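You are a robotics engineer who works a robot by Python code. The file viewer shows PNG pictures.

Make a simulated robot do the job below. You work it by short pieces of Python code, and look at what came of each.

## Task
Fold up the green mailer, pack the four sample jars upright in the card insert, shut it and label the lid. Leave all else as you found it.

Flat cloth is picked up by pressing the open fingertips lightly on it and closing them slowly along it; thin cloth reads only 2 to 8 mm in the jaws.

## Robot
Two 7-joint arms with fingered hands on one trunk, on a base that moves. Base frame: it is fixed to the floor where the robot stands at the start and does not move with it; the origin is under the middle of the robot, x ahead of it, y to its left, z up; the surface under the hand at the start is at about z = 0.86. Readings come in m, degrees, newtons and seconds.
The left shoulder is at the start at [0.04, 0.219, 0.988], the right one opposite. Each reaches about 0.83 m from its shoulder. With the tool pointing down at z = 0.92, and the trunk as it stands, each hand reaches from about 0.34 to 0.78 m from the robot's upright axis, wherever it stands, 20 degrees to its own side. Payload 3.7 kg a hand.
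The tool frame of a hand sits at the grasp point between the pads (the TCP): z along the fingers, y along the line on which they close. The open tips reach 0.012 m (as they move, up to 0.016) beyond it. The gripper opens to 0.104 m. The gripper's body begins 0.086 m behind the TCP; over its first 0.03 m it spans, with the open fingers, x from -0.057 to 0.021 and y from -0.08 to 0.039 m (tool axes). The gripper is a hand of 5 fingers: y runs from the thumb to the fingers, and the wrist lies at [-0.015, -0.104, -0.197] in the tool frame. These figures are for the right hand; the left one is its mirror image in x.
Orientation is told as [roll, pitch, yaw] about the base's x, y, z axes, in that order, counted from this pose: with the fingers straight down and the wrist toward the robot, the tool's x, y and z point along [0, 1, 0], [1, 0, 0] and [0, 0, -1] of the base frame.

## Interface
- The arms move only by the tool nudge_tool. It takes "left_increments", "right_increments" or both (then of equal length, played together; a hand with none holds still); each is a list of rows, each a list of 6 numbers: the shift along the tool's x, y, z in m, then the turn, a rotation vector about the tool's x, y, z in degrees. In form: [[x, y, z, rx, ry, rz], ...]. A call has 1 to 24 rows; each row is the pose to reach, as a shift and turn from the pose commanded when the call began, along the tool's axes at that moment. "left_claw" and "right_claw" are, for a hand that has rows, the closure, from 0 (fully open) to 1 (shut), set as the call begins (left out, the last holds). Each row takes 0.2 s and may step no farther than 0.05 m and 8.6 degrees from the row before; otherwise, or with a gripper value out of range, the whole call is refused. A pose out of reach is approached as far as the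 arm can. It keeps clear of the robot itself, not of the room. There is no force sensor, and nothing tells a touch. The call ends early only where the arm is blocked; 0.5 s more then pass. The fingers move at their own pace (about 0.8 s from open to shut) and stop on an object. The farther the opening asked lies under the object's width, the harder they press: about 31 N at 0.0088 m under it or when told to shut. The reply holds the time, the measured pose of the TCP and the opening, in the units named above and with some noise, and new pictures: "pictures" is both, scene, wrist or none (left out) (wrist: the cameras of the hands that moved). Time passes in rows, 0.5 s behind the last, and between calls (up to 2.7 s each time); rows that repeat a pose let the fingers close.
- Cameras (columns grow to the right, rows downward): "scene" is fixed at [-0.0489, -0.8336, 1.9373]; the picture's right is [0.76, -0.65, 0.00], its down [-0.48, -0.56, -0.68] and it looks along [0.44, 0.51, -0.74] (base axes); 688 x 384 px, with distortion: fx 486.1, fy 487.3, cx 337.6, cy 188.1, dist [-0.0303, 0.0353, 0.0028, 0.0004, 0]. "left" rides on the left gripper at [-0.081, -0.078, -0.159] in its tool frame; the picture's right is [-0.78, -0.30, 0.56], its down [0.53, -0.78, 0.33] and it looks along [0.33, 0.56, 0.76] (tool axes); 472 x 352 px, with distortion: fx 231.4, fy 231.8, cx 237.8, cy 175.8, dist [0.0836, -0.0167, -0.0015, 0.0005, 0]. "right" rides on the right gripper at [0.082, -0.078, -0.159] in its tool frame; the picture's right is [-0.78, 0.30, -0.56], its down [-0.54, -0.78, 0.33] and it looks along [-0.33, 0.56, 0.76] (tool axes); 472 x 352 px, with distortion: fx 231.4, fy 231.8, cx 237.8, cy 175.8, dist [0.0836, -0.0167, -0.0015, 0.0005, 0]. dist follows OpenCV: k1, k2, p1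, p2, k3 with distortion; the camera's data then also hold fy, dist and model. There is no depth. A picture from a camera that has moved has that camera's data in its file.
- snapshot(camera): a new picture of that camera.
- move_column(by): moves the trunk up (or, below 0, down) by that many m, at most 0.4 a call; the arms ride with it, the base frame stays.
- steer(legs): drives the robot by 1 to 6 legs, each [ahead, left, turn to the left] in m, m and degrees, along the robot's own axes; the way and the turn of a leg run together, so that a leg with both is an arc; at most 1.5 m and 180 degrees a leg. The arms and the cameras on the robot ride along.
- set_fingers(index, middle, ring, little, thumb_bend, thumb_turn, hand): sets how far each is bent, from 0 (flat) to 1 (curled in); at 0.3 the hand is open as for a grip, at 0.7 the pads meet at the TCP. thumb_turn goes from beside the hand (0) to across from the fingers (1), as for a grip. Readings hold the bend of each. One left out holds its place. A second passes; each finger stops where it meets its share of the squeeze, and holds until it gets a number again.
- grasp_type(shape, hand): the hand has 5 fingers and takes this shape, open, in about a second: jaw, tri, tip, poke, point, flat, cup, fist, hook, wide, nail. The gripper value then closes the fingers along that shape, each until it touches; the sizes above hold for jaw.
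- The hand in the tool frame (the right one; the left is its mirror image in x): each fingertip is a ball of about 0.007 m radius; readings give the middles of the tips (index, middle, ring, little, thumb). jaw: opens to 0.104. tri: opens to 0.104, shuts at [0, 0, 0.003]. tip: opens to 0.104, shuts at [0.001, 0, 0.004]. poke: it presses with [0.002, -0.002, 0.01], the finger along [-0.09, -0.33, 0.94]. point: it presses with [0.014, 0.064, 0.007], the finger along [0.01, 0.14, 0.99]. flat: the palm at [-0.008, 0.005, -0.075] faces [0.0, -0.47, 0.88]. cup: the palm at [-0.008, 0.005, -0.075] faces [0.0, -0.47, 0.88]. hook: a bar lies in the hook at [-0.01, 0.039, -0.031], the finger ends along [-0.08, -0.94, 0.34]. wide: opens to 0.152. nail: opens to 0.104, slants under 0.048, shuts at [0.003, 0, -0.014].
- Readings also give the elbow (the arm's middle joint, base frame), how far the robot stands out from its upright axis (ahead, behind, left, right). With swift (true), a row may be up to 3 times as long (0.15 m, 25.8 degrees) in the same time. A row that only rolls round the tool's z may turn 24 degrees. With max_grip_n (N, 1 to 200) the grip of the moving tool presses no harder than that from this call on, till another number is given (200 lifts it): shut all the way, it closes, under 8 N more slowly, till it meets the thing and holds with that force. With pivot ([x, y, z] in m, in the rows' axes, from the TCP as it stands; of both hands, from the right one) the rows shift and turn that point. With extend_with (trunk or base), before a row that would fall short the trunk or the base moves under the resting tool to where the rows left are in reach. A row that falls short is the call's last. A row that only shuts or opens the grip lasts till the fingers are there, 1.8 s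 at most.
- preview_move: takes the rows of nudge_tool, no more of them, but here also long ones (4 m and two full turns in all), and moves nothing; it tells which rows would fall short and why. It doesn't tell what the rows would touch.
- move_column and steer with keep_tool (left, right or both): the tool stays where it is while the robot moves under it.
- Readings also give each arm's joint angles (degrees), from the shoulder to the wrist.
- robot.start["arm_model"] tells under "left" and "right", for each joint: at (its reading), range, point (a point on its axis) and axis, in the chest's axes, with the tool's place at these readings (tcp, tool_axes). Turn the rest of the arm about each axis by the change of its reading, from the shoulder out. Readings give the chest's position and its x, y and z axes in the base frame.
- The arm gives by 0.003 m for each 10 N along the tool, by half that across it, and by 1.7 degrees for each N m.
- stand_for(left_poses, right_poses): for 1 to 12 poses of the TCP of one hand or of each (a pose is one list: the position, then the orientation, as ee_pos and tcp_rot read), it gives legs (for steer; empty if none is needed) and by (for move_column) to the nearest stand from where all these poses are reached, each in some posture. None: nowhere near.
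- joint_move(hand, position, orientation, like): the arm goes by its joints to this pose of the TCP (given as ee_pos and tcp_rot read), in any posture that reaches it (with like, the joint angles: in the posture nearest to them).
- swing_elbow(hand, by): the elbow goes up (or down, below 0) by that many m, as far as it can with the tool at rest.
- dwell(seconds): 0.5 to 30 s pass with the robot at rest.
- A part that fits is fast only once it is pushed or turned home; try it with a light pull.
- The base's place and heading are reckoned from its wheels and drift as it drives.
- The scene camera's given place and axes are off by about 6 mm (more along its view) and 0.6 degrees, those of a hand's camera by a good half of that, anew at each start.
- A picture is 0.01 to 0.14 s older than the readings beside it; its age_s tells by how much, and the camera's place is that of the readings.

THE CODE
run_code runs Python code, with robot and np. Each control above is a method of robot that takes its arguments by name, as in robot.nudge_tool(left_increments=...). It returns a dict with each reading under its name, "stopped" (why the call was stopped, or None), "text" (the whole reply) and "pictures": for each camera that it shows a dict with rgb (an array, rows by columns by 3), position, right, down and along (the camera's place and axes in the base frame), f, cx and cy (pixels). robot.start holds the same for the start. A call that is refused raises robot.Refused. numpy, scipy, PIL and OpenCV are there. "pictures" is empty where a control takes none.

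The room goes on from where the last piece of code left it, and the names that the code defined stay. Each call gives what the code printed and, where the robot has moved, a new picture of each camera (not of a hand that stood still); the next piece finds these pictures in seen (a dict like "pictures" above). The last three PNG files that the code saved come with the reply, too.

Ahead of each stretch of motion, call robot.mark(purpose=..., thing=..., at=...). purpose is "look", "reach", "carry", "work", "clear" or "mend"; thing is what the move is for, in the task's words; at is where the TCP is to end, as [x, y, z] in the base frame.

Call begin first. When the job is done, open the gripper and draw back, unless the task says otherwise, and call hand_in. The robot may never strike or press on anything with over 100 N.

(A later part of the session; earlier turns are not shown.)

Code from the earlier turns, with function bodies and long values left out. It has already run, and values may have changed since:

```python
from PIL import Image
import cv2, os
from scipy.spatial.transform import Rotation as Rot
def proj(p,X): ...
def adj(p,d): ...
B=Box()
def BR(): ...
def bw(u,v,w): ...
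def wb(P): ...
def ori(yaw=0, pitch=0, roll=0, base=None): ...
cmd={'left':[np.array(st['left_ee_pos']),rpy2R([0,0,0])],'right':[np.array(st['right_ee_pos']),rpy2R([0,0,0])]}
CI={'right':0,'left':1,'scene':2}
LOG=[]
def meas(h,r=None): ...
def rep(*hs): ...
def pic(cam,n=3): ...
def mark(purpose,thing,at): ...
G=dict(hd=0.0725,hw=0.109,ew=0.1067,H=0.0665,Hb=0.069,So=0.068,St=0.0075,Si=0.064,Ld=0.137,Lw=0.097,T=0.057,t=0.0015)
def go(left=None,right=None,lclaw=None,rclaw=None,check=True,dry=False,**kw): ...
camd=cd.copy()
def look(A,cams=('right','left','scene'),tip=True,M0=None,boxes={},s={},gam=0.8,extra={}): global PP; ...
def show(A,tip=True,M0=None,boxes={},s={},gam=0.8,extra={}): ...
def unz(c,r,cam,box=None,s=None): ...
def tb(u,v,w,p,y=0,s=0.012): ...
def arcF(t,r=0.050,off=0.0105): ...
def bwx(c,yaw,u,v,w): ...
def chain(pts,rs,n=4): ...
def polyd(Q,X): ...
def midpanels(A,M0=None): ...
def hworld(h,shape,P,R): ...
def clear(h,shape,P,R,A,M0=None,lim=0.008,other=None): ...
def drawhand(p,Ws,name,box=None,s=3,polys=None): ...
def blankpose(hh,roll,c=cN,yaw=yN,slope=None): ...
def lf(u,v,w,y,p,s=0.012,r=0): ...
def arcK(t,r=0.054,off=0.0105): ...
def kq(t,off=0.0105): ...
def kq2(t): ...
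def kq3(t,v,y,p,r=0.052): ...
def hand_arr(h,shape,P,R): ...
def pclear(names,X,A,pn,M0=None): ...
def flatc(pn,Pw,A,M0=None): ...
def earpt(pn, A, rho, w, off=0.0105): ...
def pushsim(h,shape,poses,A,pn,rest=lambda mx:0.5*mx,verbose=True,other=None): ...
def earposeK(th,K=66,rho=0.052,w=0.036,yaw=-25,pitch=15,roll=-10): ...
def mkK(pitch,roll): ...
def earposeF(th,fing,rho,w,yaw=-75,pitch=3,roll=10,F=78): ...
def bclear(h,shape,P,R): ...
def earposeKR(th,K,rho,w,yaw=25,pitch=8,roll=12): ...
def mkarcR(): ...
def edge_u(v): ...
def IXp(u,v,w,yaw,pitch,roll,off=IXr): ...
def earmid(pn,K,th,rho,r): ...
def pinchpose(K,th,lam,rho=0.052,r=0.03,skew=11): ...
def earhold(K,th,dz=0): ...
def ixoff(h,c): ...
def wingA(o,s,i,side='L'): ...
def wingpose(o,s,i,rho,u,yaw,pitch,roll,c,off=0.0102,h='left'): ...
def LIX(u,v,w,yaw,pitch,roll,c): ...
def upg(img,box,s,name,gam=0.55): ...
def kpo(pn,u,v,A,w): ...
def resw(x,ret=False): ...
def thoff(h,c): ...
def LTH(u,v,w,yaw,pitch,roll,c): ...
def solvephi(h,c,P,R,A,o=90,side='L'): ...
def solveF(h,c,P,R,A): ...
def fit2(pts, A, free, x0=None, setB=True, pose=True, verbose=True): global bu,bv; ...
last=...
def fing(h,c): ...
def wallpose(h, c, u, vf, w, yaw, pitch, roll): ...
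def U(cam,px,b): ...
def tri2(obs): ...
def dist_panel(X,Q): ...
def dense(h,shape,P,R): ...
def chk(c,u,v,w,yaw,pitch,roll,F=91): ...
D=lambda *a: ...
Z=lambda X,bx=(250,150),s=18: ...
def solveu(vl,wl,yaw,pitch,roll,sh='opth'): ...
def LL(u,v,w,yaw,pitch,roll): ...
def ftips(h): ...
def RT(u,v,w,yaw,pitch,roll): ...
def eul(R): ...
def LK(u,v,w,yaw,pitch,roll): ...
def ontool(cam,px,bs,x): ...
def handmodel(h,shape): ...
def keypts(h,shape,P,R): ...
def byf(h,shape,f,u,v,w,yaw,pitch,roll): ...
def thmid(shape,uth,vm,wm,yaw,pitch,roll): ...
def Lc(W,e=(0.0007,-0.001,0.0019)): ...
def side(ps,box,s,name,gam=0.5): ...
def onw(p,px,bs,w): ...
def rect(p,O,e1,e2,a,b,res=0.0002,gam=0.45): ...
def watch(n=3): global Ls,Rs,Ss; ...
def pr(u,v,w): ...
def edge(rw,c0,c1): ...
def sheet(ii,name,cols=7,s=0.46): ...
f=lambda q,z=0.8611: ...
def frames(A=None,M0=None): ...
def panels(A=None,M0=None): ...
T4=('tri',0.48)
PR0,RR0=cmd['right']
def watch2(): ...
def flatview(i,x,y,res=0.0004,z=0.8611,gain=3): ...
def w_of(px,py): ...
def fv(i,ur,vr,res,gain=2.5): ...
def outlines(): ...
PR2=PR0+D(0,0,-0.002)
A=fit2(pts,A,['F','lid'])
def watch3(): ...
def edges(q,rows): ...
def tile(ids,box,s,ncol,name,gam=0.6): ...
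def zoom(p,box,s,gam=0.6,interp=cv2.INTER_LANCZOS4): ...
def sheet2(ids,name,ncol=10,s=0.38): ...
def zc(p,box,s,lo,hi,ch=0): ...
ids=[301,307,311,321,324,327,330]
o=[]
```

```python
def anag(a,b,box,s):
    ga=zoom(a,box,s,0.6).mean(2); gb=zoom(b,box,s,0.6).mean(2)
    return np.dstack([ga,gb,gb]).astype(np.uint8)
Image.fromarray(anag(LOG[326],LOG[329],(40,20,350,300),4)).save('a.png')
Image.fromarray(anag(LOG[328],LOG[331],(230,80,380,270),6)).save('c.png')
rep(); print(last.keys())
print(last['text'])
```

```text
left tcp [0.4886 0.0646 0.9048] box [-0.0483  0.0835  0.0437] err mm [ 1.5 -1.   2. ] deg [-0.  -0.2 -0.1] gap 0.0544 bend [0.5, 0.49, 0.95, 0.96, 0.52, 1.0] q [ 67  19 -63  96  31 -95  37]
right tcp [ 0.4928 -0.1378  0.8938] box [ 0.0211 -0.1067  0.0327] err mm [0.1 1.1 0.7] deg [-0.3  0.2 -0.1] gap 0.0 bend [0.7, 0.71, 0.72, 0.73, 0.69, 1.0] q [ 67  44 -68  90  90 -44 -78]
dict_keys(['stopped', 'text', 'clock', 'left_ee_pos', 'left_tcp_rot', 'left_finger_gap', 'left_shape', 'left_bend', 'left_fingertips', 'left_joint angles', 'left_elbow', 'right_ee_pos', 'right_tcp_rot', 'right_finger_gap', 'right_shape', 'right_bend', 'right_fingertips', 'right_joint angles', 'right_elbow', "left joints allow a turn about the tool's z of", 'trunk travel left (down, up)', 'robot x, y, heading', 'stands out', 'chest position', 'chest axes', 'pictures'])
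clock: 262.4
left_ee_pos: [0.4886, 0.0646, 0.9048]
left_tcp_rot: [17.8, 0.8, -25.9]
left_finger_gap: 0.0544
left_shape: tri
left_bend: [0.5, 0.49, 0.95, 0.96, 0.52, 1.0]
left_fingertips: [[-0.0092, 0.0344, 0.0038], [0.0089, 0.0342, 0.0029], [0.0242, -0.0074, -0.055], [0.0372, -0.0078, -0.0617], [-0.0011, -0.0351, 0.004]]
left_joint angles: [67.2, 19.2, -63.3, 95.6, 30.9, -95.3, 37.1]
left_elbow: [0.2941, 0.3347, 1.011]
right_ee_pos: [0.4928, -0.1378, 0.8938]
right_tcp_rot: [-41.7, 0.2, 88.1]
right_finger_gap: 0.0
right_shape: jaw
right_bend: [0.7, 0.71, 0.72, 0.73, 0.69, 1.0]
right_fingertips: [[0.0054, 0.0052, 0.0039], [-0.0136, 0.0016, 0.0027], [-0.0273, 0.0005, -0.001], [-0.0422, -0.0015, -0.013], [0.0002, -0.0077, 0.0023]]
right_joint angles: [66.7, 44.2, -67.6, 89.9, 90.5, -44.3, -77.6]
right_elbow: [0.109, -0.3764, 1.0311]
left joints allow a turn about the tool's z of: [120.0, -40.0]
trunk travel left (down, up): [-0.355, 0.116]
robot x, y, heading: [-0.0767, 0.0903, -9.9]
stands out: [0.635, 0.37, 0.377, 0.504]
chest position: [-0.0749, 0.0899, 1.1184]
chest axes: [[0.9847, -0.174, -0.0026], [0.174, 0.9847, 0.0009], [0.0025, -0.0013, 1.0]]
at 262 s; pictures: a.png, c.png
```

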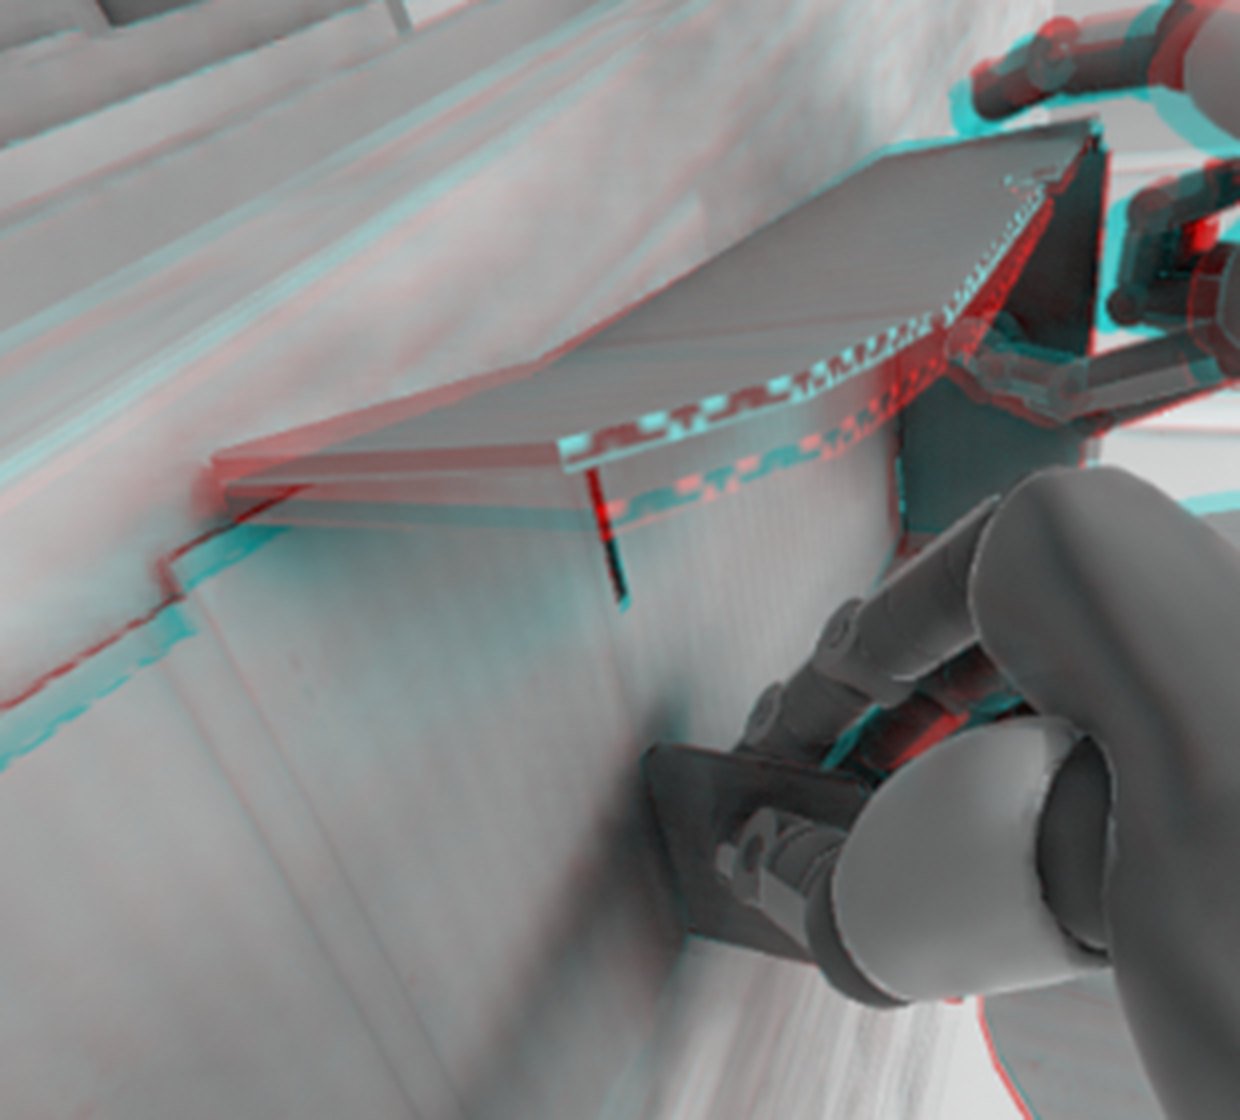

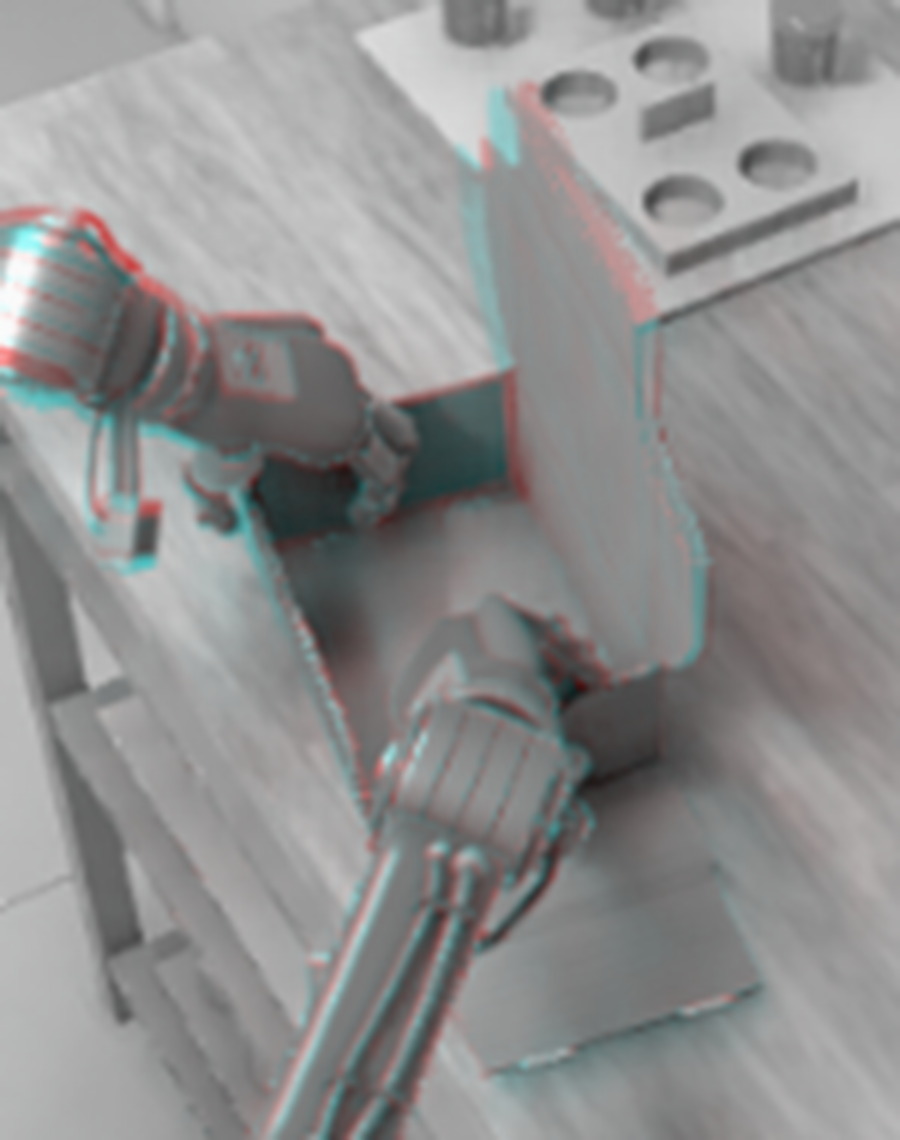

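```python
Image.fromarray(zoom(LOG[326],(0,30,340,352),4,0.6)).save('a.png')
Image.fromarray(zoom(LOG[332],(0,30,340,352),4,0.6)).save('b.png')
print(len(LOG),LOG[332]['cam'])
```

```text
333 right
at 262 s; pictures: a.png, b.png
```

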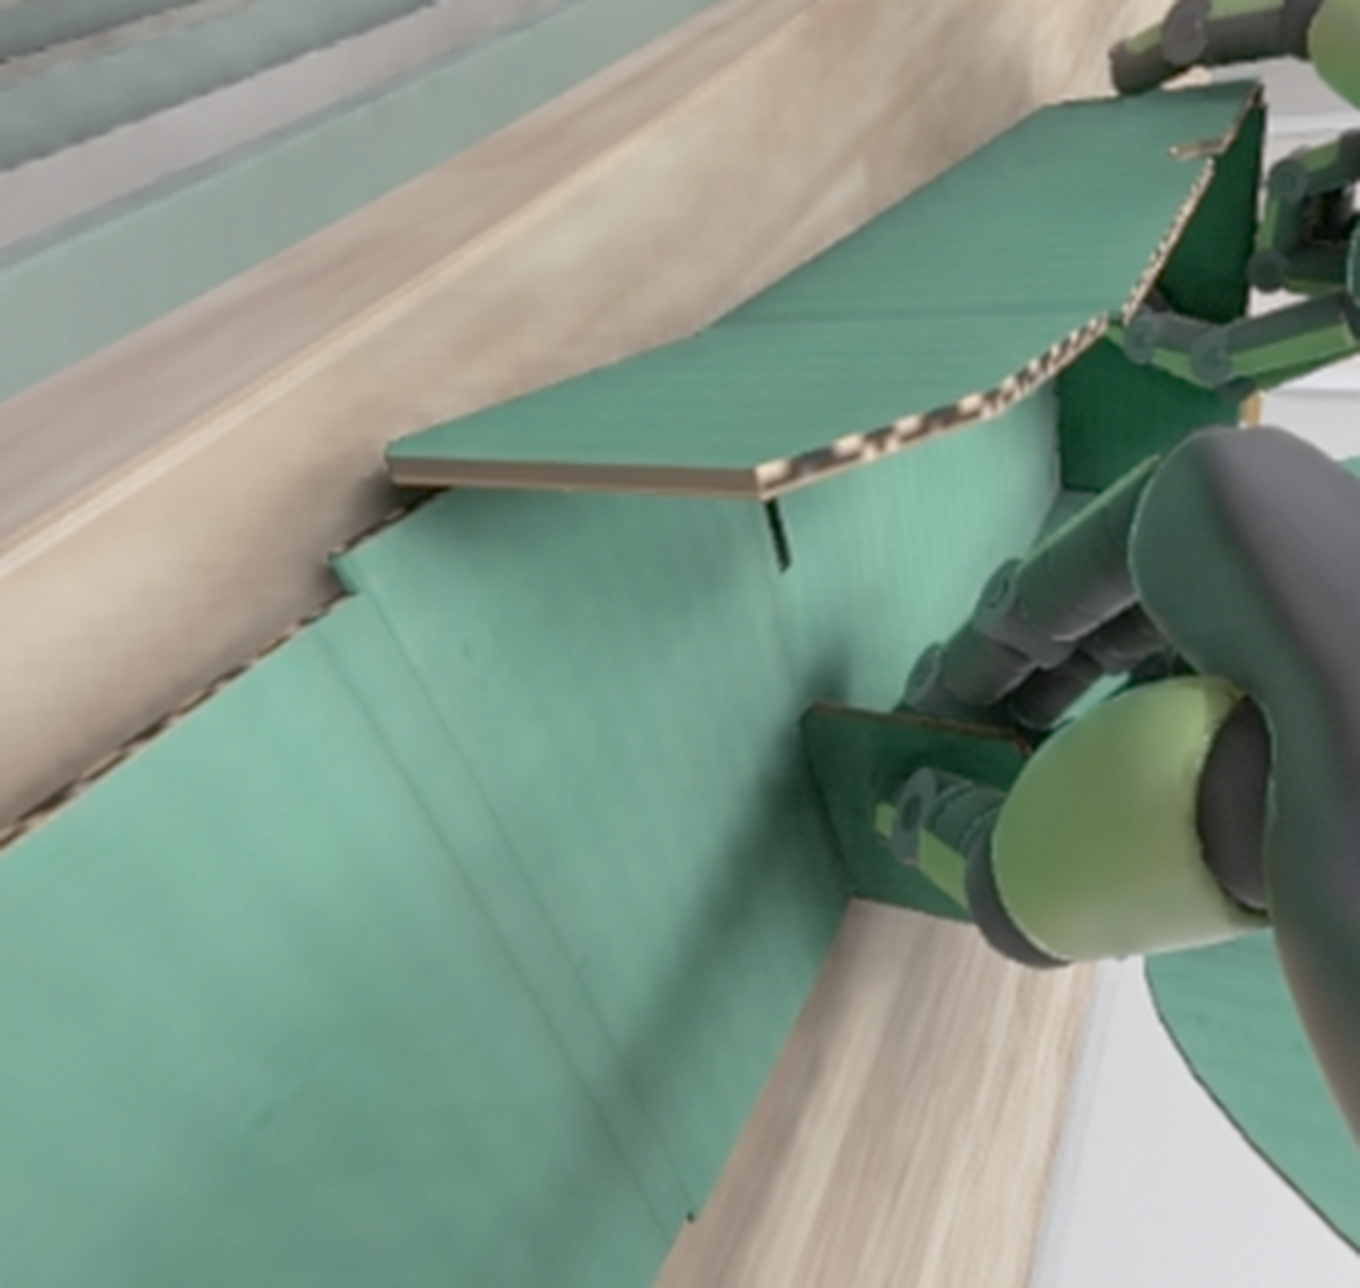

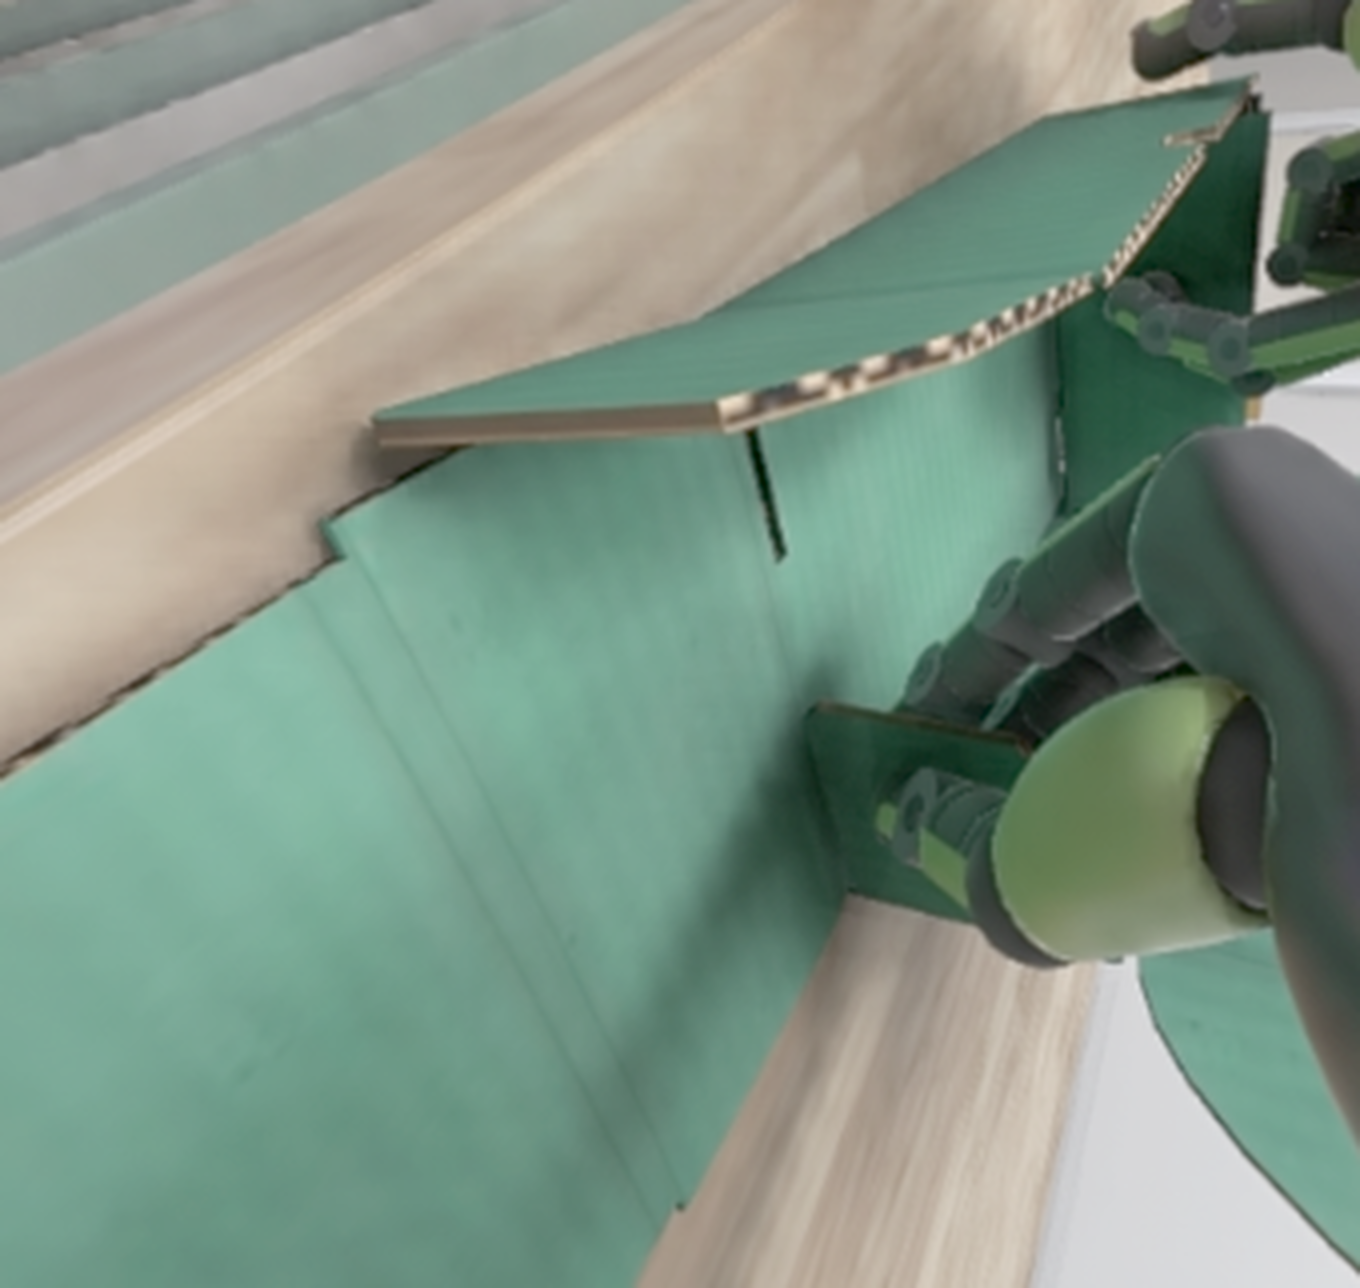

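```python
look(A,gam=0.7,tip=False)
Image.fromarray(zoom(PP['left'],(0,0,472,352),3,0.7)).save('b.png')
Image.fromarray(zoom(PP['scene'],(230,80,380,270),6,0.7)).save('c.png')
```

```text
at 262 s; pictures: a.png, b.png, c.png
```

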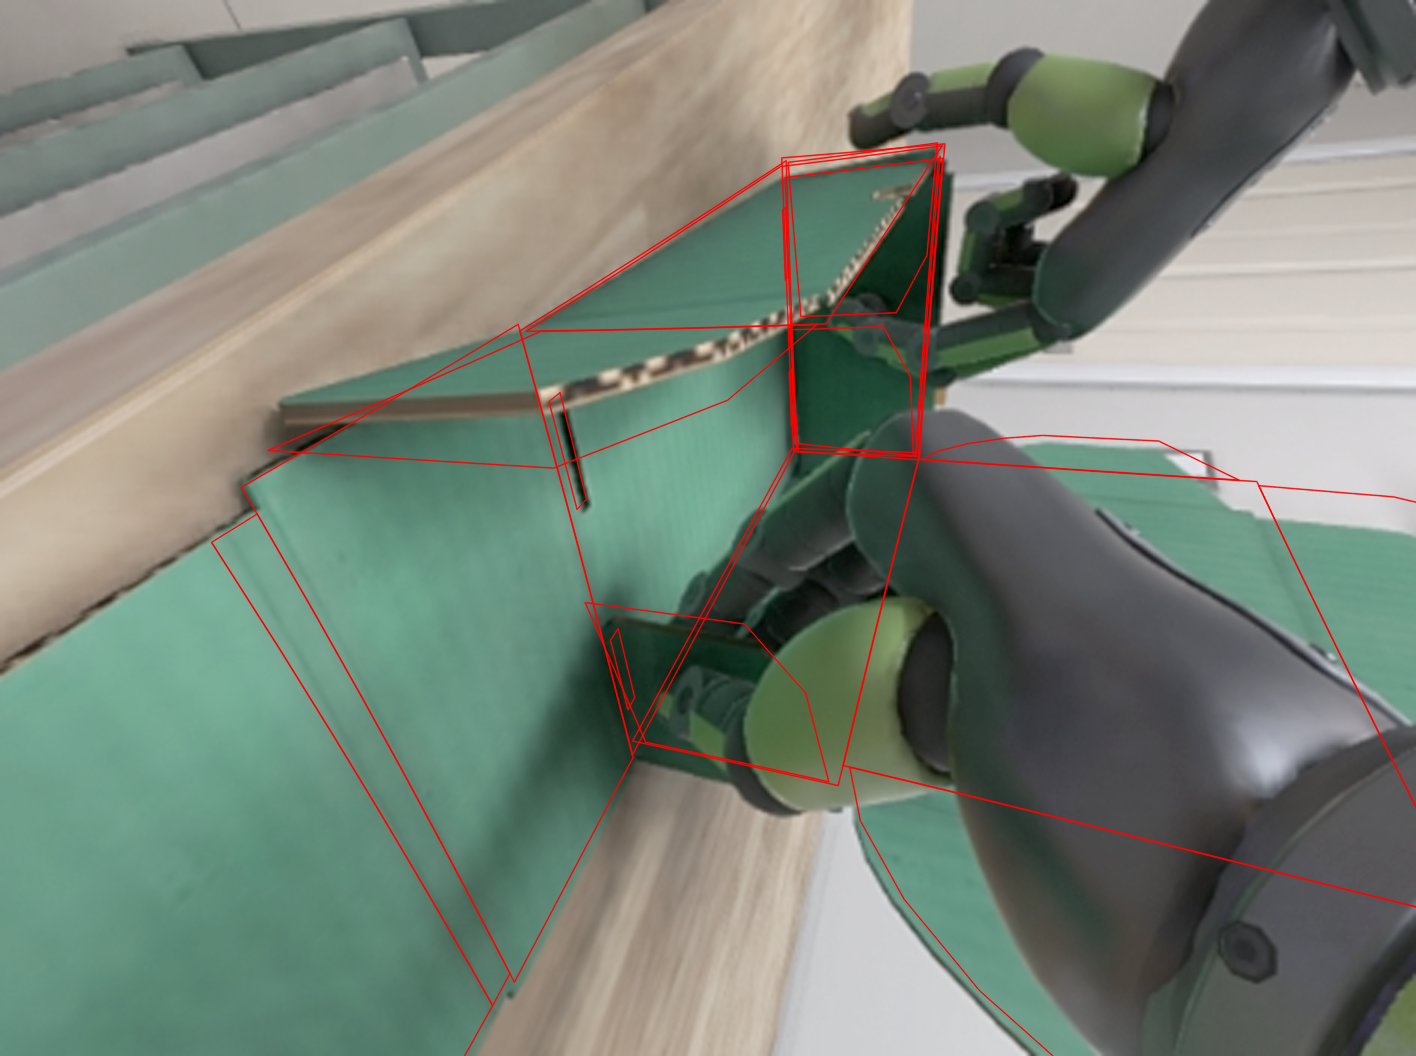

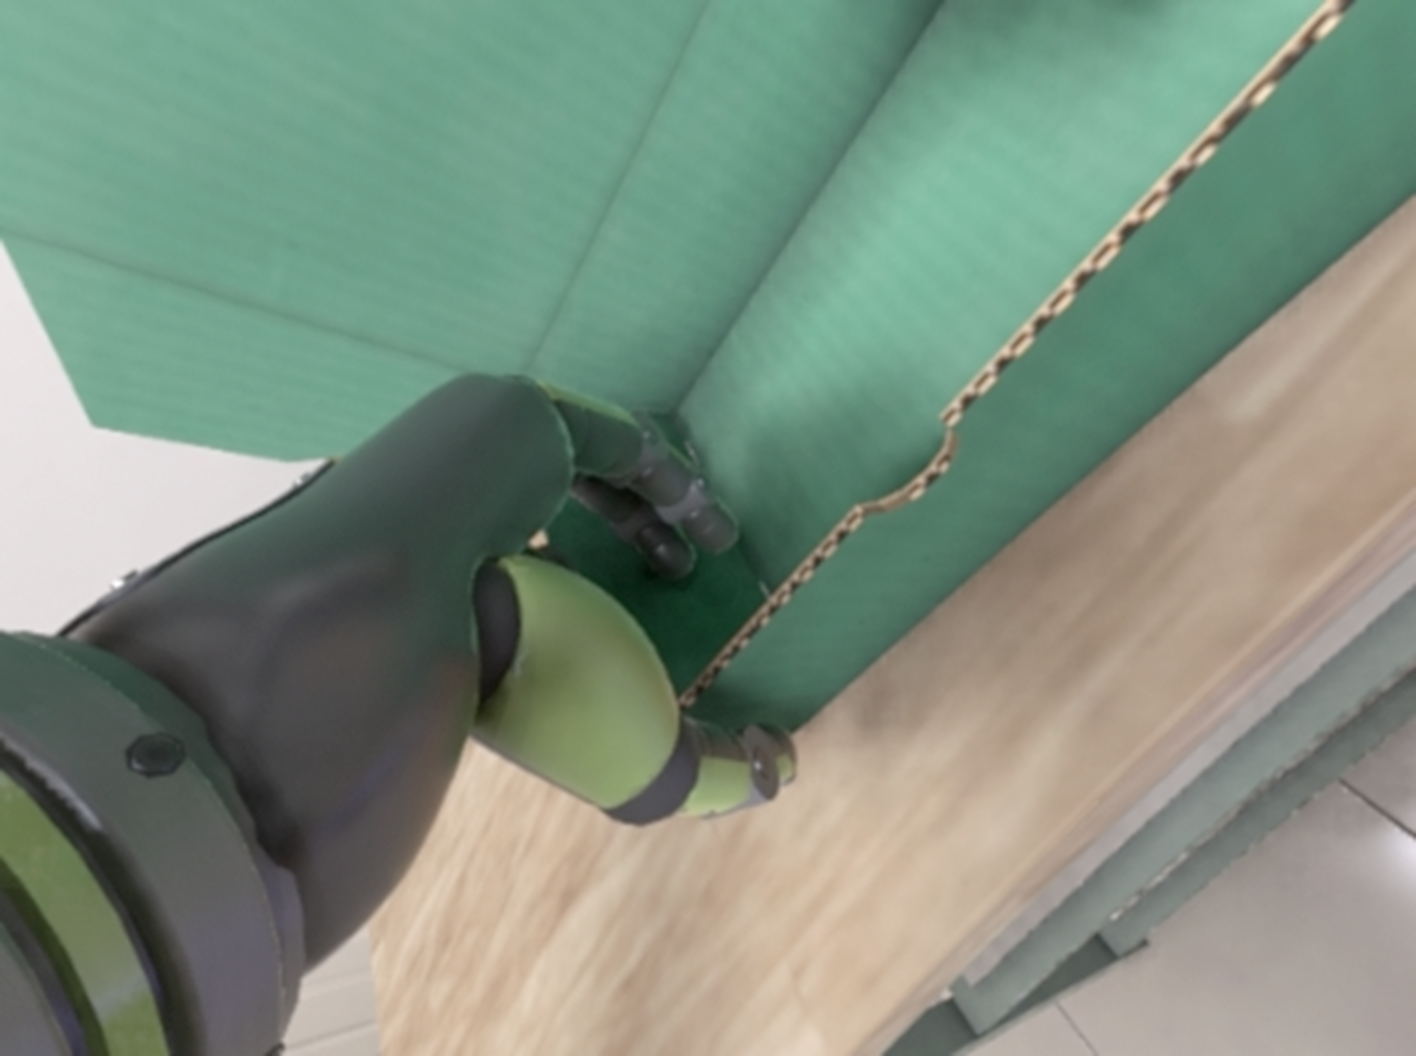

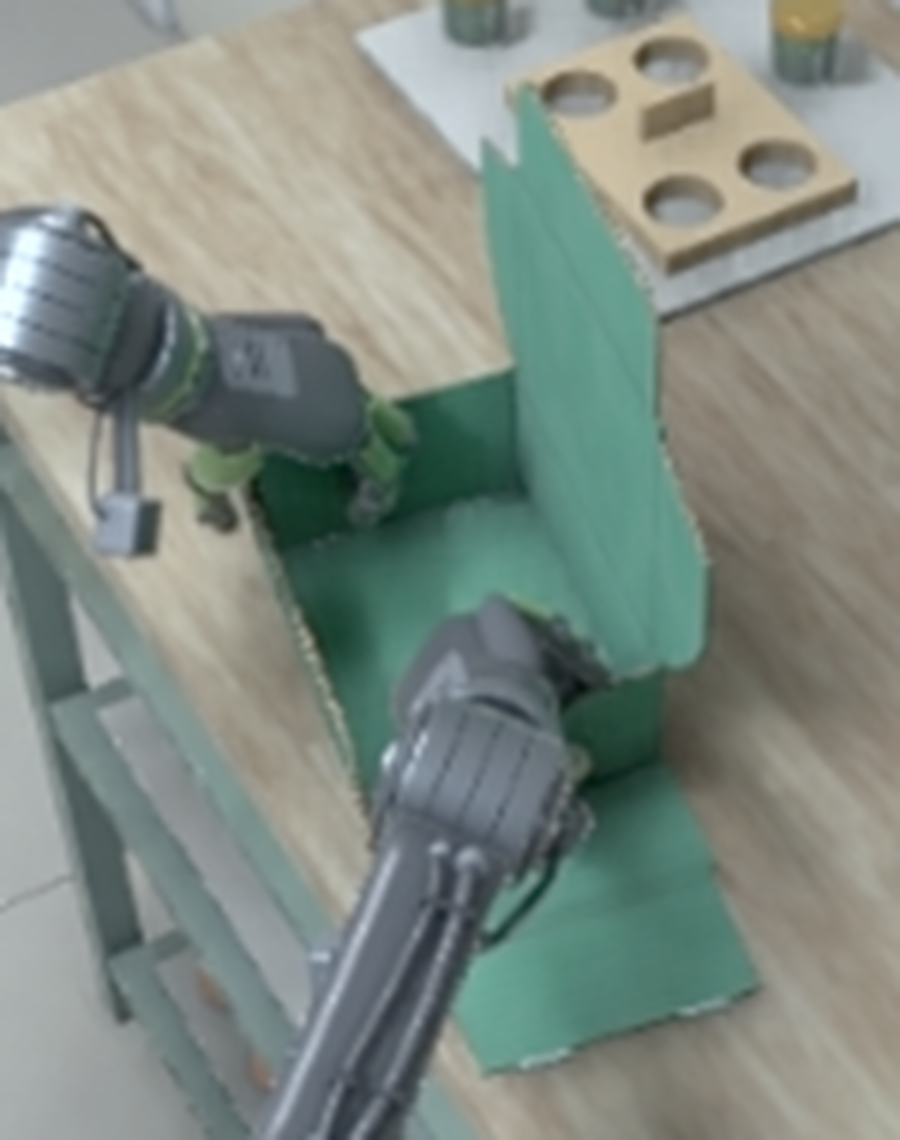

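```python
hd=G['hd'];ew=G['ew'];hw=G['hw'];Hf=G['H']
RB=((0,30),4); SB=((230,80),6)
def ptsR(a):
    return [('right','F',-hd,ew,-0.003,a[0],RB),('right','F',-hd-Hf,ew,-0.003,a[1],RB),('right','eFR',-hd-0.0039,-0.1715,-0.003,a[2],RB),('right','eFR',-hd-0.05,-0.1715,-0.003,a[3],RB),
      ('right','oR',-0.0722,-hw-G['So'],0,a[4],RB),('right','oR',0.0722,-hw-G['So'],0,a[5],RB),('right','oR',0.0722,-hw,0,a[6],RB),('right','F',-hd-Hf,-ew,-0.003,a[7],RB)]
def ptsL(a): return [('left','F',-hd-Hf,-0.011,0,a[0]),('left','F',-hd-Hf,0.011,0,a[1])]
Bold=(B.c.copy(),B.yaw); PPnow=dict(PP)
PP={c:adj(LOG[i],camd[CI[c]]) for c,i in (('right',326),('left',327),('scene',328))}
A1=fit2(ptsR([(1040,105),(1255,80),(388,457),(755,467),(337,560),(693,1219),(850,896),(1123,312)])+ptsL([(947,368),(855,473)]),A,['F','eFR'])
Pp=np.array([0.4941,0.0684,0.8965]); q=LOG[327]
Rp=Rot.from_rotvec(BR()@np.radians([0.5,-2.4,-0.1])).as_matrix()@ori(-7,-1,17.8,base=Bold[1])
print('pressed',keypts('left',T4,Pp,Rp))
PP=PPnow
A=fit2(ptsR([(1043,117),(1253,75),(373,414),(719,399),(328,522),(684,1208),(845,893),(1105,272)])+ptsL([(940,414),(857,505)]),A,['F','eFR'])
print('now',keypts('left',T4,*meas('left'))); rep()
A.update(K=89,sL=75,iL=97)
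show(A,gam=0.7)
```

```text
d [3.7 0.7] -0.04 {'F': np.float64(86.6), 'eFR': np.float64(-7.7)} res [0.8 1.3 5.5 3.  4.7 6.2 0.6 4.5 2.7 1.7] B [ 0.511  -0.0294  0.8611] -18.89
pressed {'th': [-0.0817, 0.0923, 0.0318], 'ix': [-0.015, 0.0765, 0.0298], 'mid': [-0.0131, 0.0925, 0.0352], 'rpip': [-0.0161, 0.0977, 0.0779], 'rdip': [-0.0439, 0.1005, 0.076]}
d [ 2.  -0.8] -1.43 {'F': np.float64(83.9), 'eFR': np.float64(-7.7)} res [0.1 0.5 2.6 3.1 6.9 4.  1.  1.  2.6 3.9] B [ 0.5129 -0.0302  0.8611] -20.32
now {'th': [-0.0901, 0.0848, 0.0413], 'ix': [-0.0231, 0.0707, 0.0369], 'mid': [-0.0214, 0.0868, 0.0421], 'rpip': [-0.0229, 0.0923, 0.0848], 'rdip': [-0.0508, 0.0944, 0.084]}
left tcp [0.4886 0.0646 0.9048] box [-0.0558  0.0805  0.0437] err mm [ 1.5 -1.   2. ] deg [-0.  -0.2 -0.1] gap 0.0544 bend [0.5, 0.49, 0.95, 0.96, 0.52, 1.0] q [ 67  19 -63  96  31 -95  37]
right tcp [ 0.4928 -0.1378  0.8938] box [ 0.0185 -0.1079  0.0327] err mm [0.1 1.1 0.7] deg [-0.3  0.2 -0.1] gap 0.0 bend [0.7, 0.71, 0.72, 0.73, 0.69, 1.0] q [ 67  44 -68  90  90 -44 -78]
at 262 s; pictures: a.png, b.png, c.png
```

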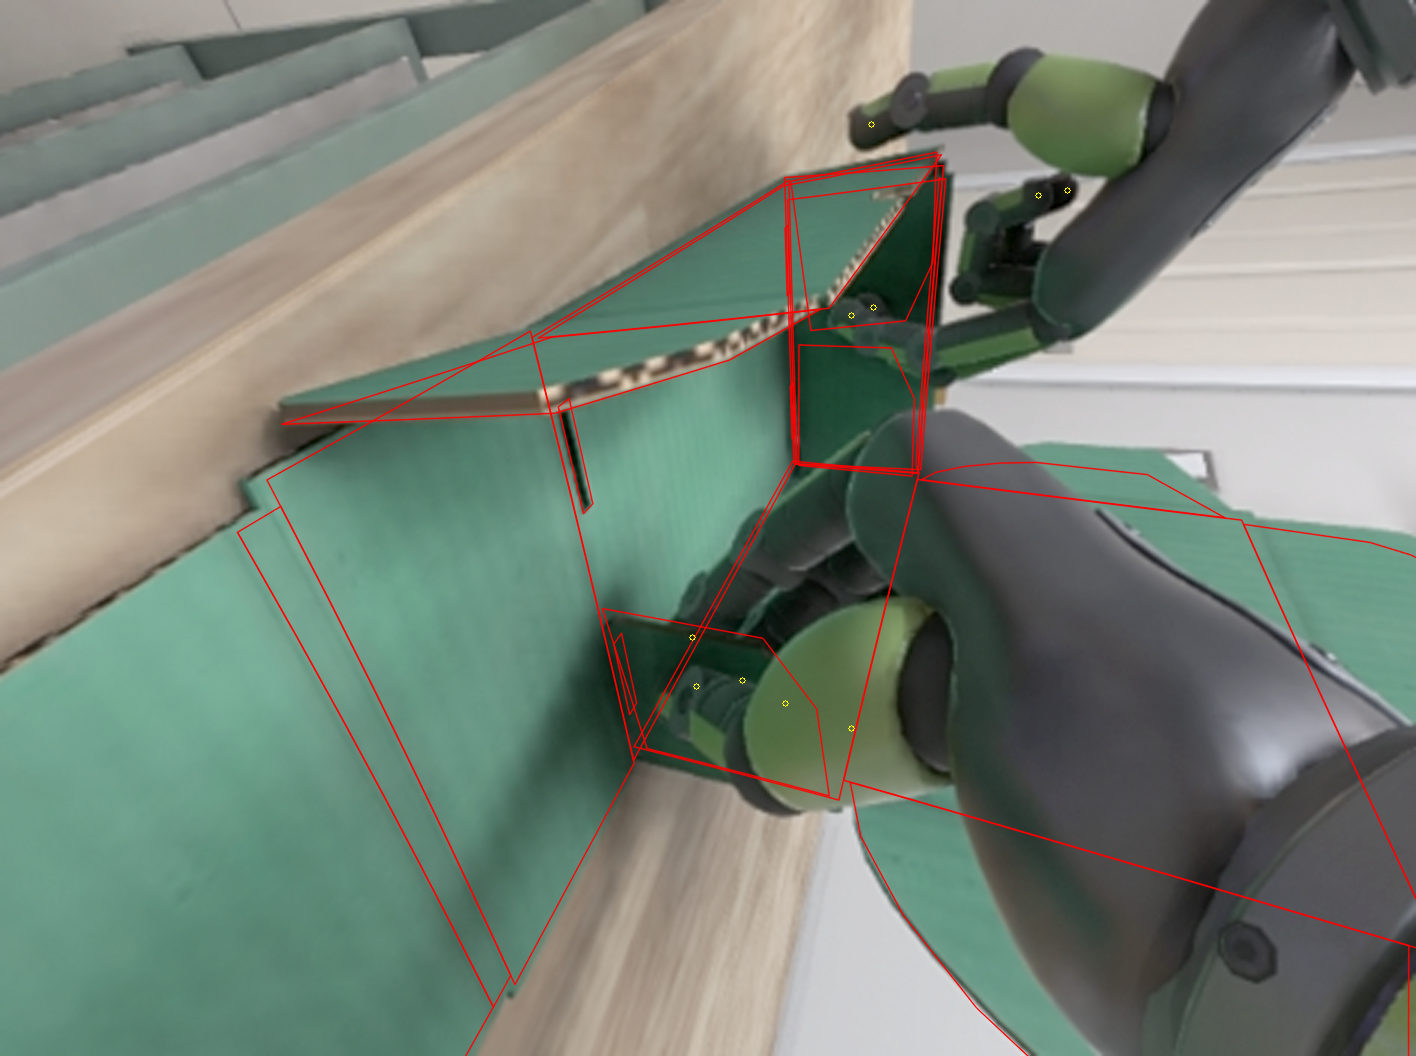

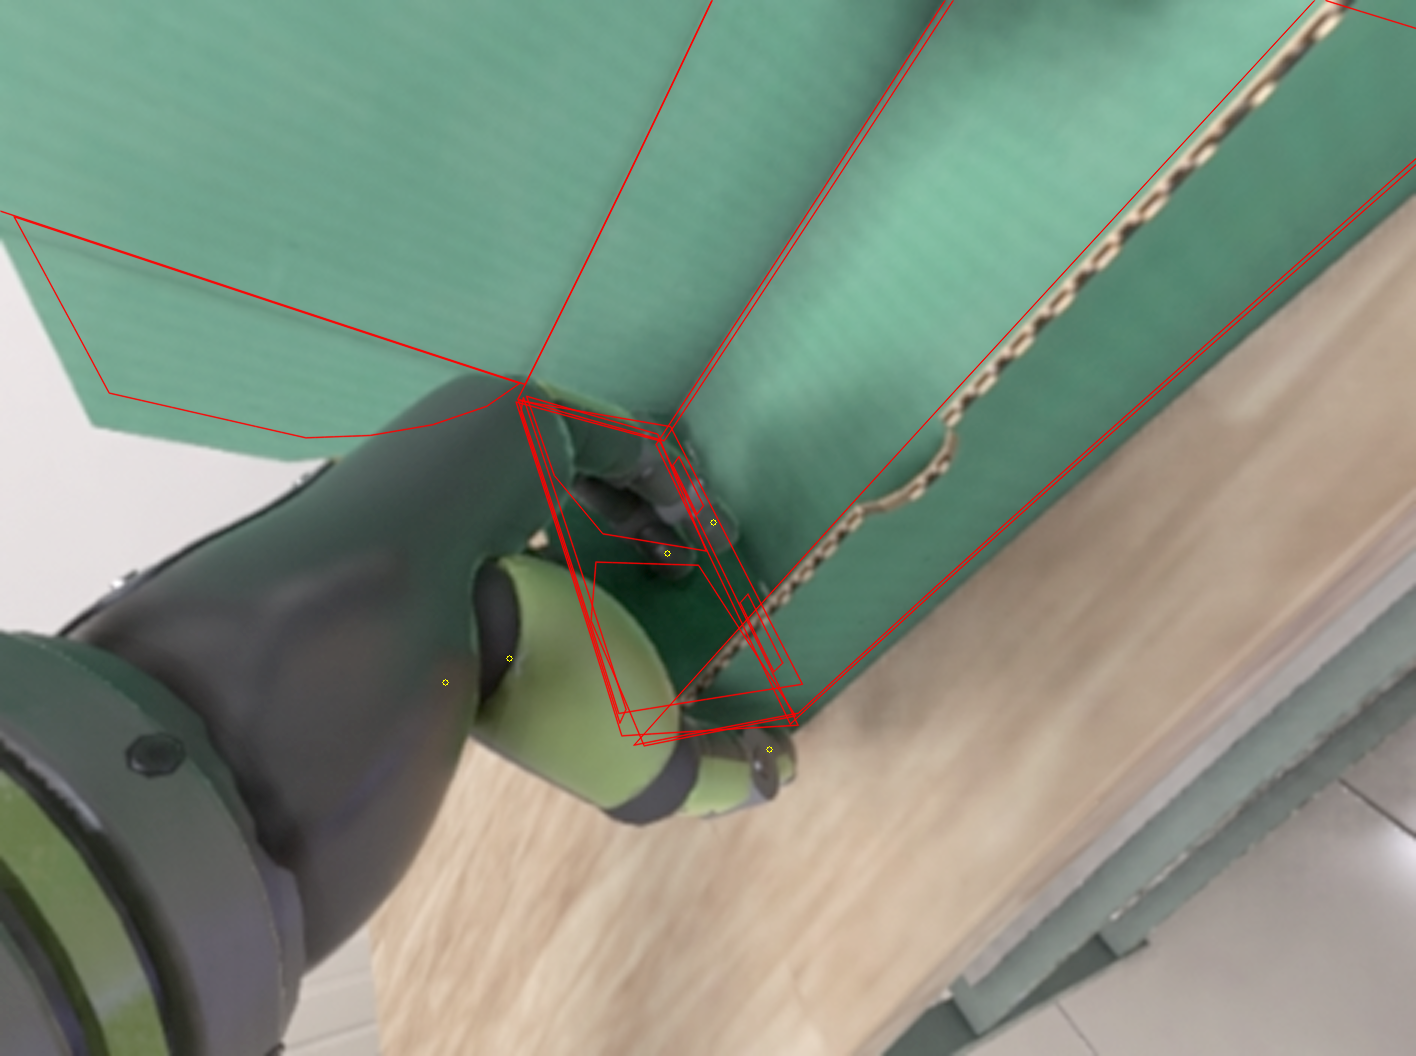

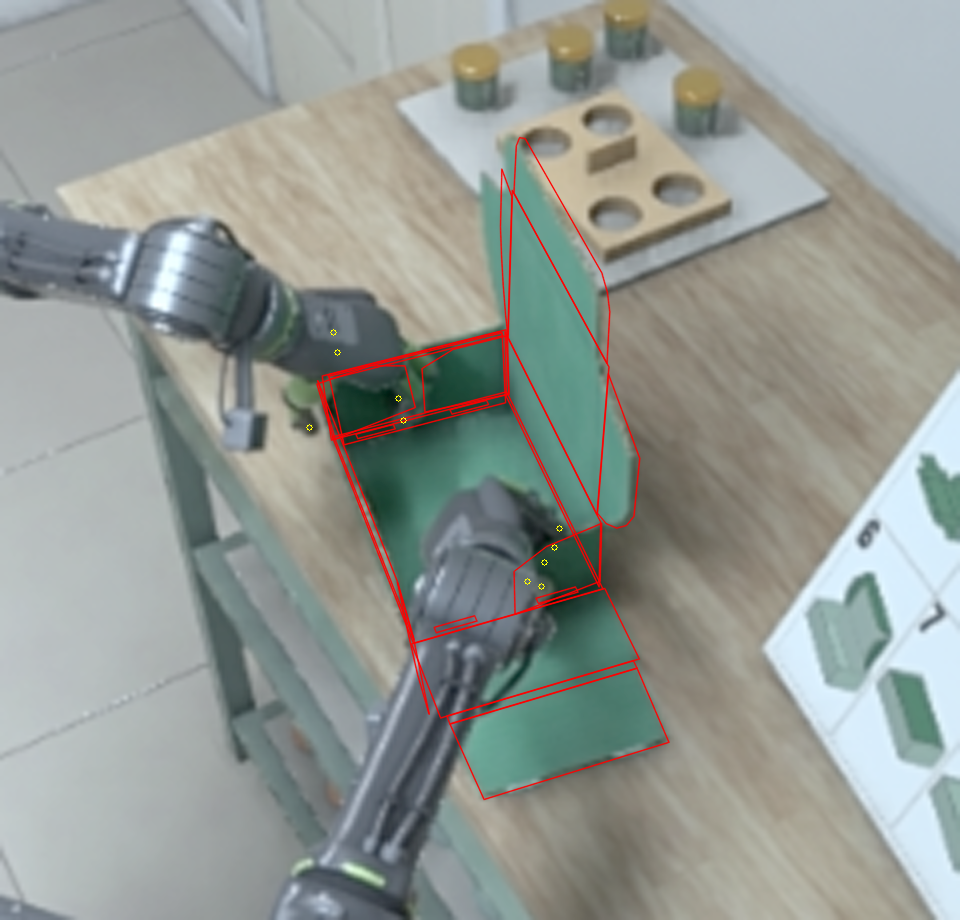

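```python
print(wb(PR2),wb(PR0),wb(cmd['right'][0]),eul(RR0),eul(cmd['right'][1]))
print(keypts('left',T4,*cmd['left']),eul(cmd['left'][1]))
W=[thmid(T4,-0.0848,0.0885,0.042,-7,-1,17.8),thmid(T4,-0.0848,0.0950,0.040,-7,-1,17.8),thmid(T4,-0.0850,0.0960,0.033,-7,-1,17.8),thmid(T4,-0.0855,0.0975,0.0225,-7,-1,17.8)]
for w_ in W: print(keypts('left',T4,*w_))
Wd=hworld('left',T4,*W[1])
for k in ('ring','little','middle'): print(k,np.round(np.c_[np.array([wb(x) for x in Wd[k][:,:3]]),Wd[k][:,3]],4)[::2].tolist())
```

```text
[ 0.01635431 -0.10986295  0.02103416] [ 0.01635431 -0.10986295  0.02303416] [ 0.01836176 -0.10895206  0.032     ] [108.5  -0.  -42. ] [108.5  -0.  -42. ]
{'th': [-0.0916, 0.0857, 0.0395], 'ix': [-0.0246, 0.0717, 0.0348], 'mid': [-0.023, 0.0878, 0.04], 'rpip': [-0.0242, 0.0933, 0.0827], 'rdip': [-0.0522, 0.0954, 0.082]} [-5.5 -1.  17.8]
{'th': [-0.0848, 0.0882, 0.0415], 'ix': [-0.0182, 0.0724, 0.0368], 'mid': [-0.0161, 0.0885, 0.042], 'rpip': [-0.0172, 0.0941, 0.0847], 'rdip': [-0.0451, 0.0969, 0.084]}
{'th': [-0.0848, 0.0947, 0.0395], 'ix': [-0.0182, 0.0789, 0.0348], 'mid': [-0.0161, 0.095, 0.04], 'rpip': [-0.0172, 0.1006, 0.0827], 'rdip': [-0.0451, 0.1034, 0.082]}
{'th': [-0.085, 0.0957, 0.0325], 'ix': [-0.0184, 0.0799, 0.0278], 'mid': [-0.0163, 0.096, 0.033], 'rpip': [-0.0174, 0.1016, 0.0757], 'rdip': [-0.0453, 0.1044, 0.075]}
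{'th': [-0.0855, 0.0972, 0.022], 'ix': [-0.0189, 0.0814, 0.0173], 'mid': [-0.0168, 0.0975, 0.0225], 'rpip': [-0.0179, 0.1031, 0.0652], 'rdip': [-0.0458, 0.1059, 0.0645]}
ring [[-0.0158, 0.09, 0.1214, 0.0105], [-0.0165, 0.0953, 0.1021, 0.0101], [-0.0172, 0.1006, 0.0827, 0.0097], [-0.0312, 0.102, 0.0824, 0.0096], [-0.0451, 0.1034, 0.082, 0.0095], [-0.0519, 0.0995, 0.0937, 0.008]]
little [[-0.0168, 0.1055, 0.1295, 0.0105], [-0.0187, 0.1092, 0.1138, 0.0098], [-0.0205, 0.1129, 0.0982, 0.009], [-0.0331, 0.1129, 0.0968, 0.009], [-0.0457, 0.1128, 0.0955, 0.009], [-0.0541, 0.1087, 0.1059, 0.0078]]
middle [[-0.017, 0.0741, 0.1121, 0.0105], [-0.0127, 0.0792, 0.0934, 0.0098], [-0.0084, 0.0842, 0.0747, 0.009], [-0.0102, 0.0874, 0.0645, 0.0085], [-0.0121, 0.0905, 0.0542, 0.008], [-0.0148, 0.0935, 0.0447, 0.0075]]
at 262 s; pictures: none, as the robot has not moved
```

```python
PRe=cmd['right'][0].copy()
mark('mend','left inner wall of the mailer',W[-1][0])
Lw=[tuple(cmd['left'])+(1,)]+[w_+(1,) for w_ in W]
Ph=PRe+np.array([0,0,-0.009])
go(left=Lw,right=[(Ph,RR0,1),(Ph,RR0,4)])
print(keypts('left',T4,*meas('left')))
def step(p=None,rows=range(44,72)):
    p=p or PP['right']; e=edges(p,rows); print(' '.join('%d:%.1f'%(k,v+0.115*(k-50)-300) for k,v in e.items()))
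def watch4():
    global PP
    PP={'right':pic('right',6),'left':pic('left',3)}
    Rs=[p for p in LOG if p['cam']=='right'][-3:]
    Image.fromarray(np.hstack([zoom(q,(303,42,330,75),16,0.6) for q in Rs])).save('a.png')
    Image.fromarray(np.hstack([zoom(q,(250,30,345,165),5,0.55) for q in Rs])).save('b.png')
    Image.fromarray(np.hstack([zc(q,(254,112,278,165),12,0,90) for q in Rs])).save('c.png')
    step()
watch4()
```

```text
left tcp [0.4964 0.0676 0.8948] box [-0.0495  0.086   0.0337] err mm [ 1.8 -6.1  9.5] deg [ 0.4 -1.3 -0.4] gap 0.0534 bend [0.5, 0.49, 0.95, 0.96, 0.52, 1.0] q [ 66  20 -64  95  30 -91  35]
right tcp [ 0.4909 -0.1404  0.8882] box [ 0.0176 -0.111   0.0271] err mm [-0.8 -2.   4.1] deg [ 0.1 -0.6  0.1] gap 0.0 bend [0.7, 0.71, 0.71, 0.72, 0.69, 1.0] q [ 66  44 -67  90  90 -43 -79]
{'th': [-0.0836, 0.0914, 0.0307], 'ix': [-0.017, 0.0752, 0.0274], 'mid': [-0.015, 0.0912, 0.0328], 'rpip': [-0.017, 0.0965, 0.0755], 'rdip': [-0.0449, 0.0995, 0.0742]}
48:17.6 56:16.8 57:17.4 58:17.2 59:16.6 60:16.0 61:15.9 62:18.7 63:19.2 64:19.1 65:19.2 66:20.5 67:21.1 68:21.1 69:21.0 70:20.8 71:20.8
at 264 s; pictures: scene, right, left, a.png, b.png, c.png
```

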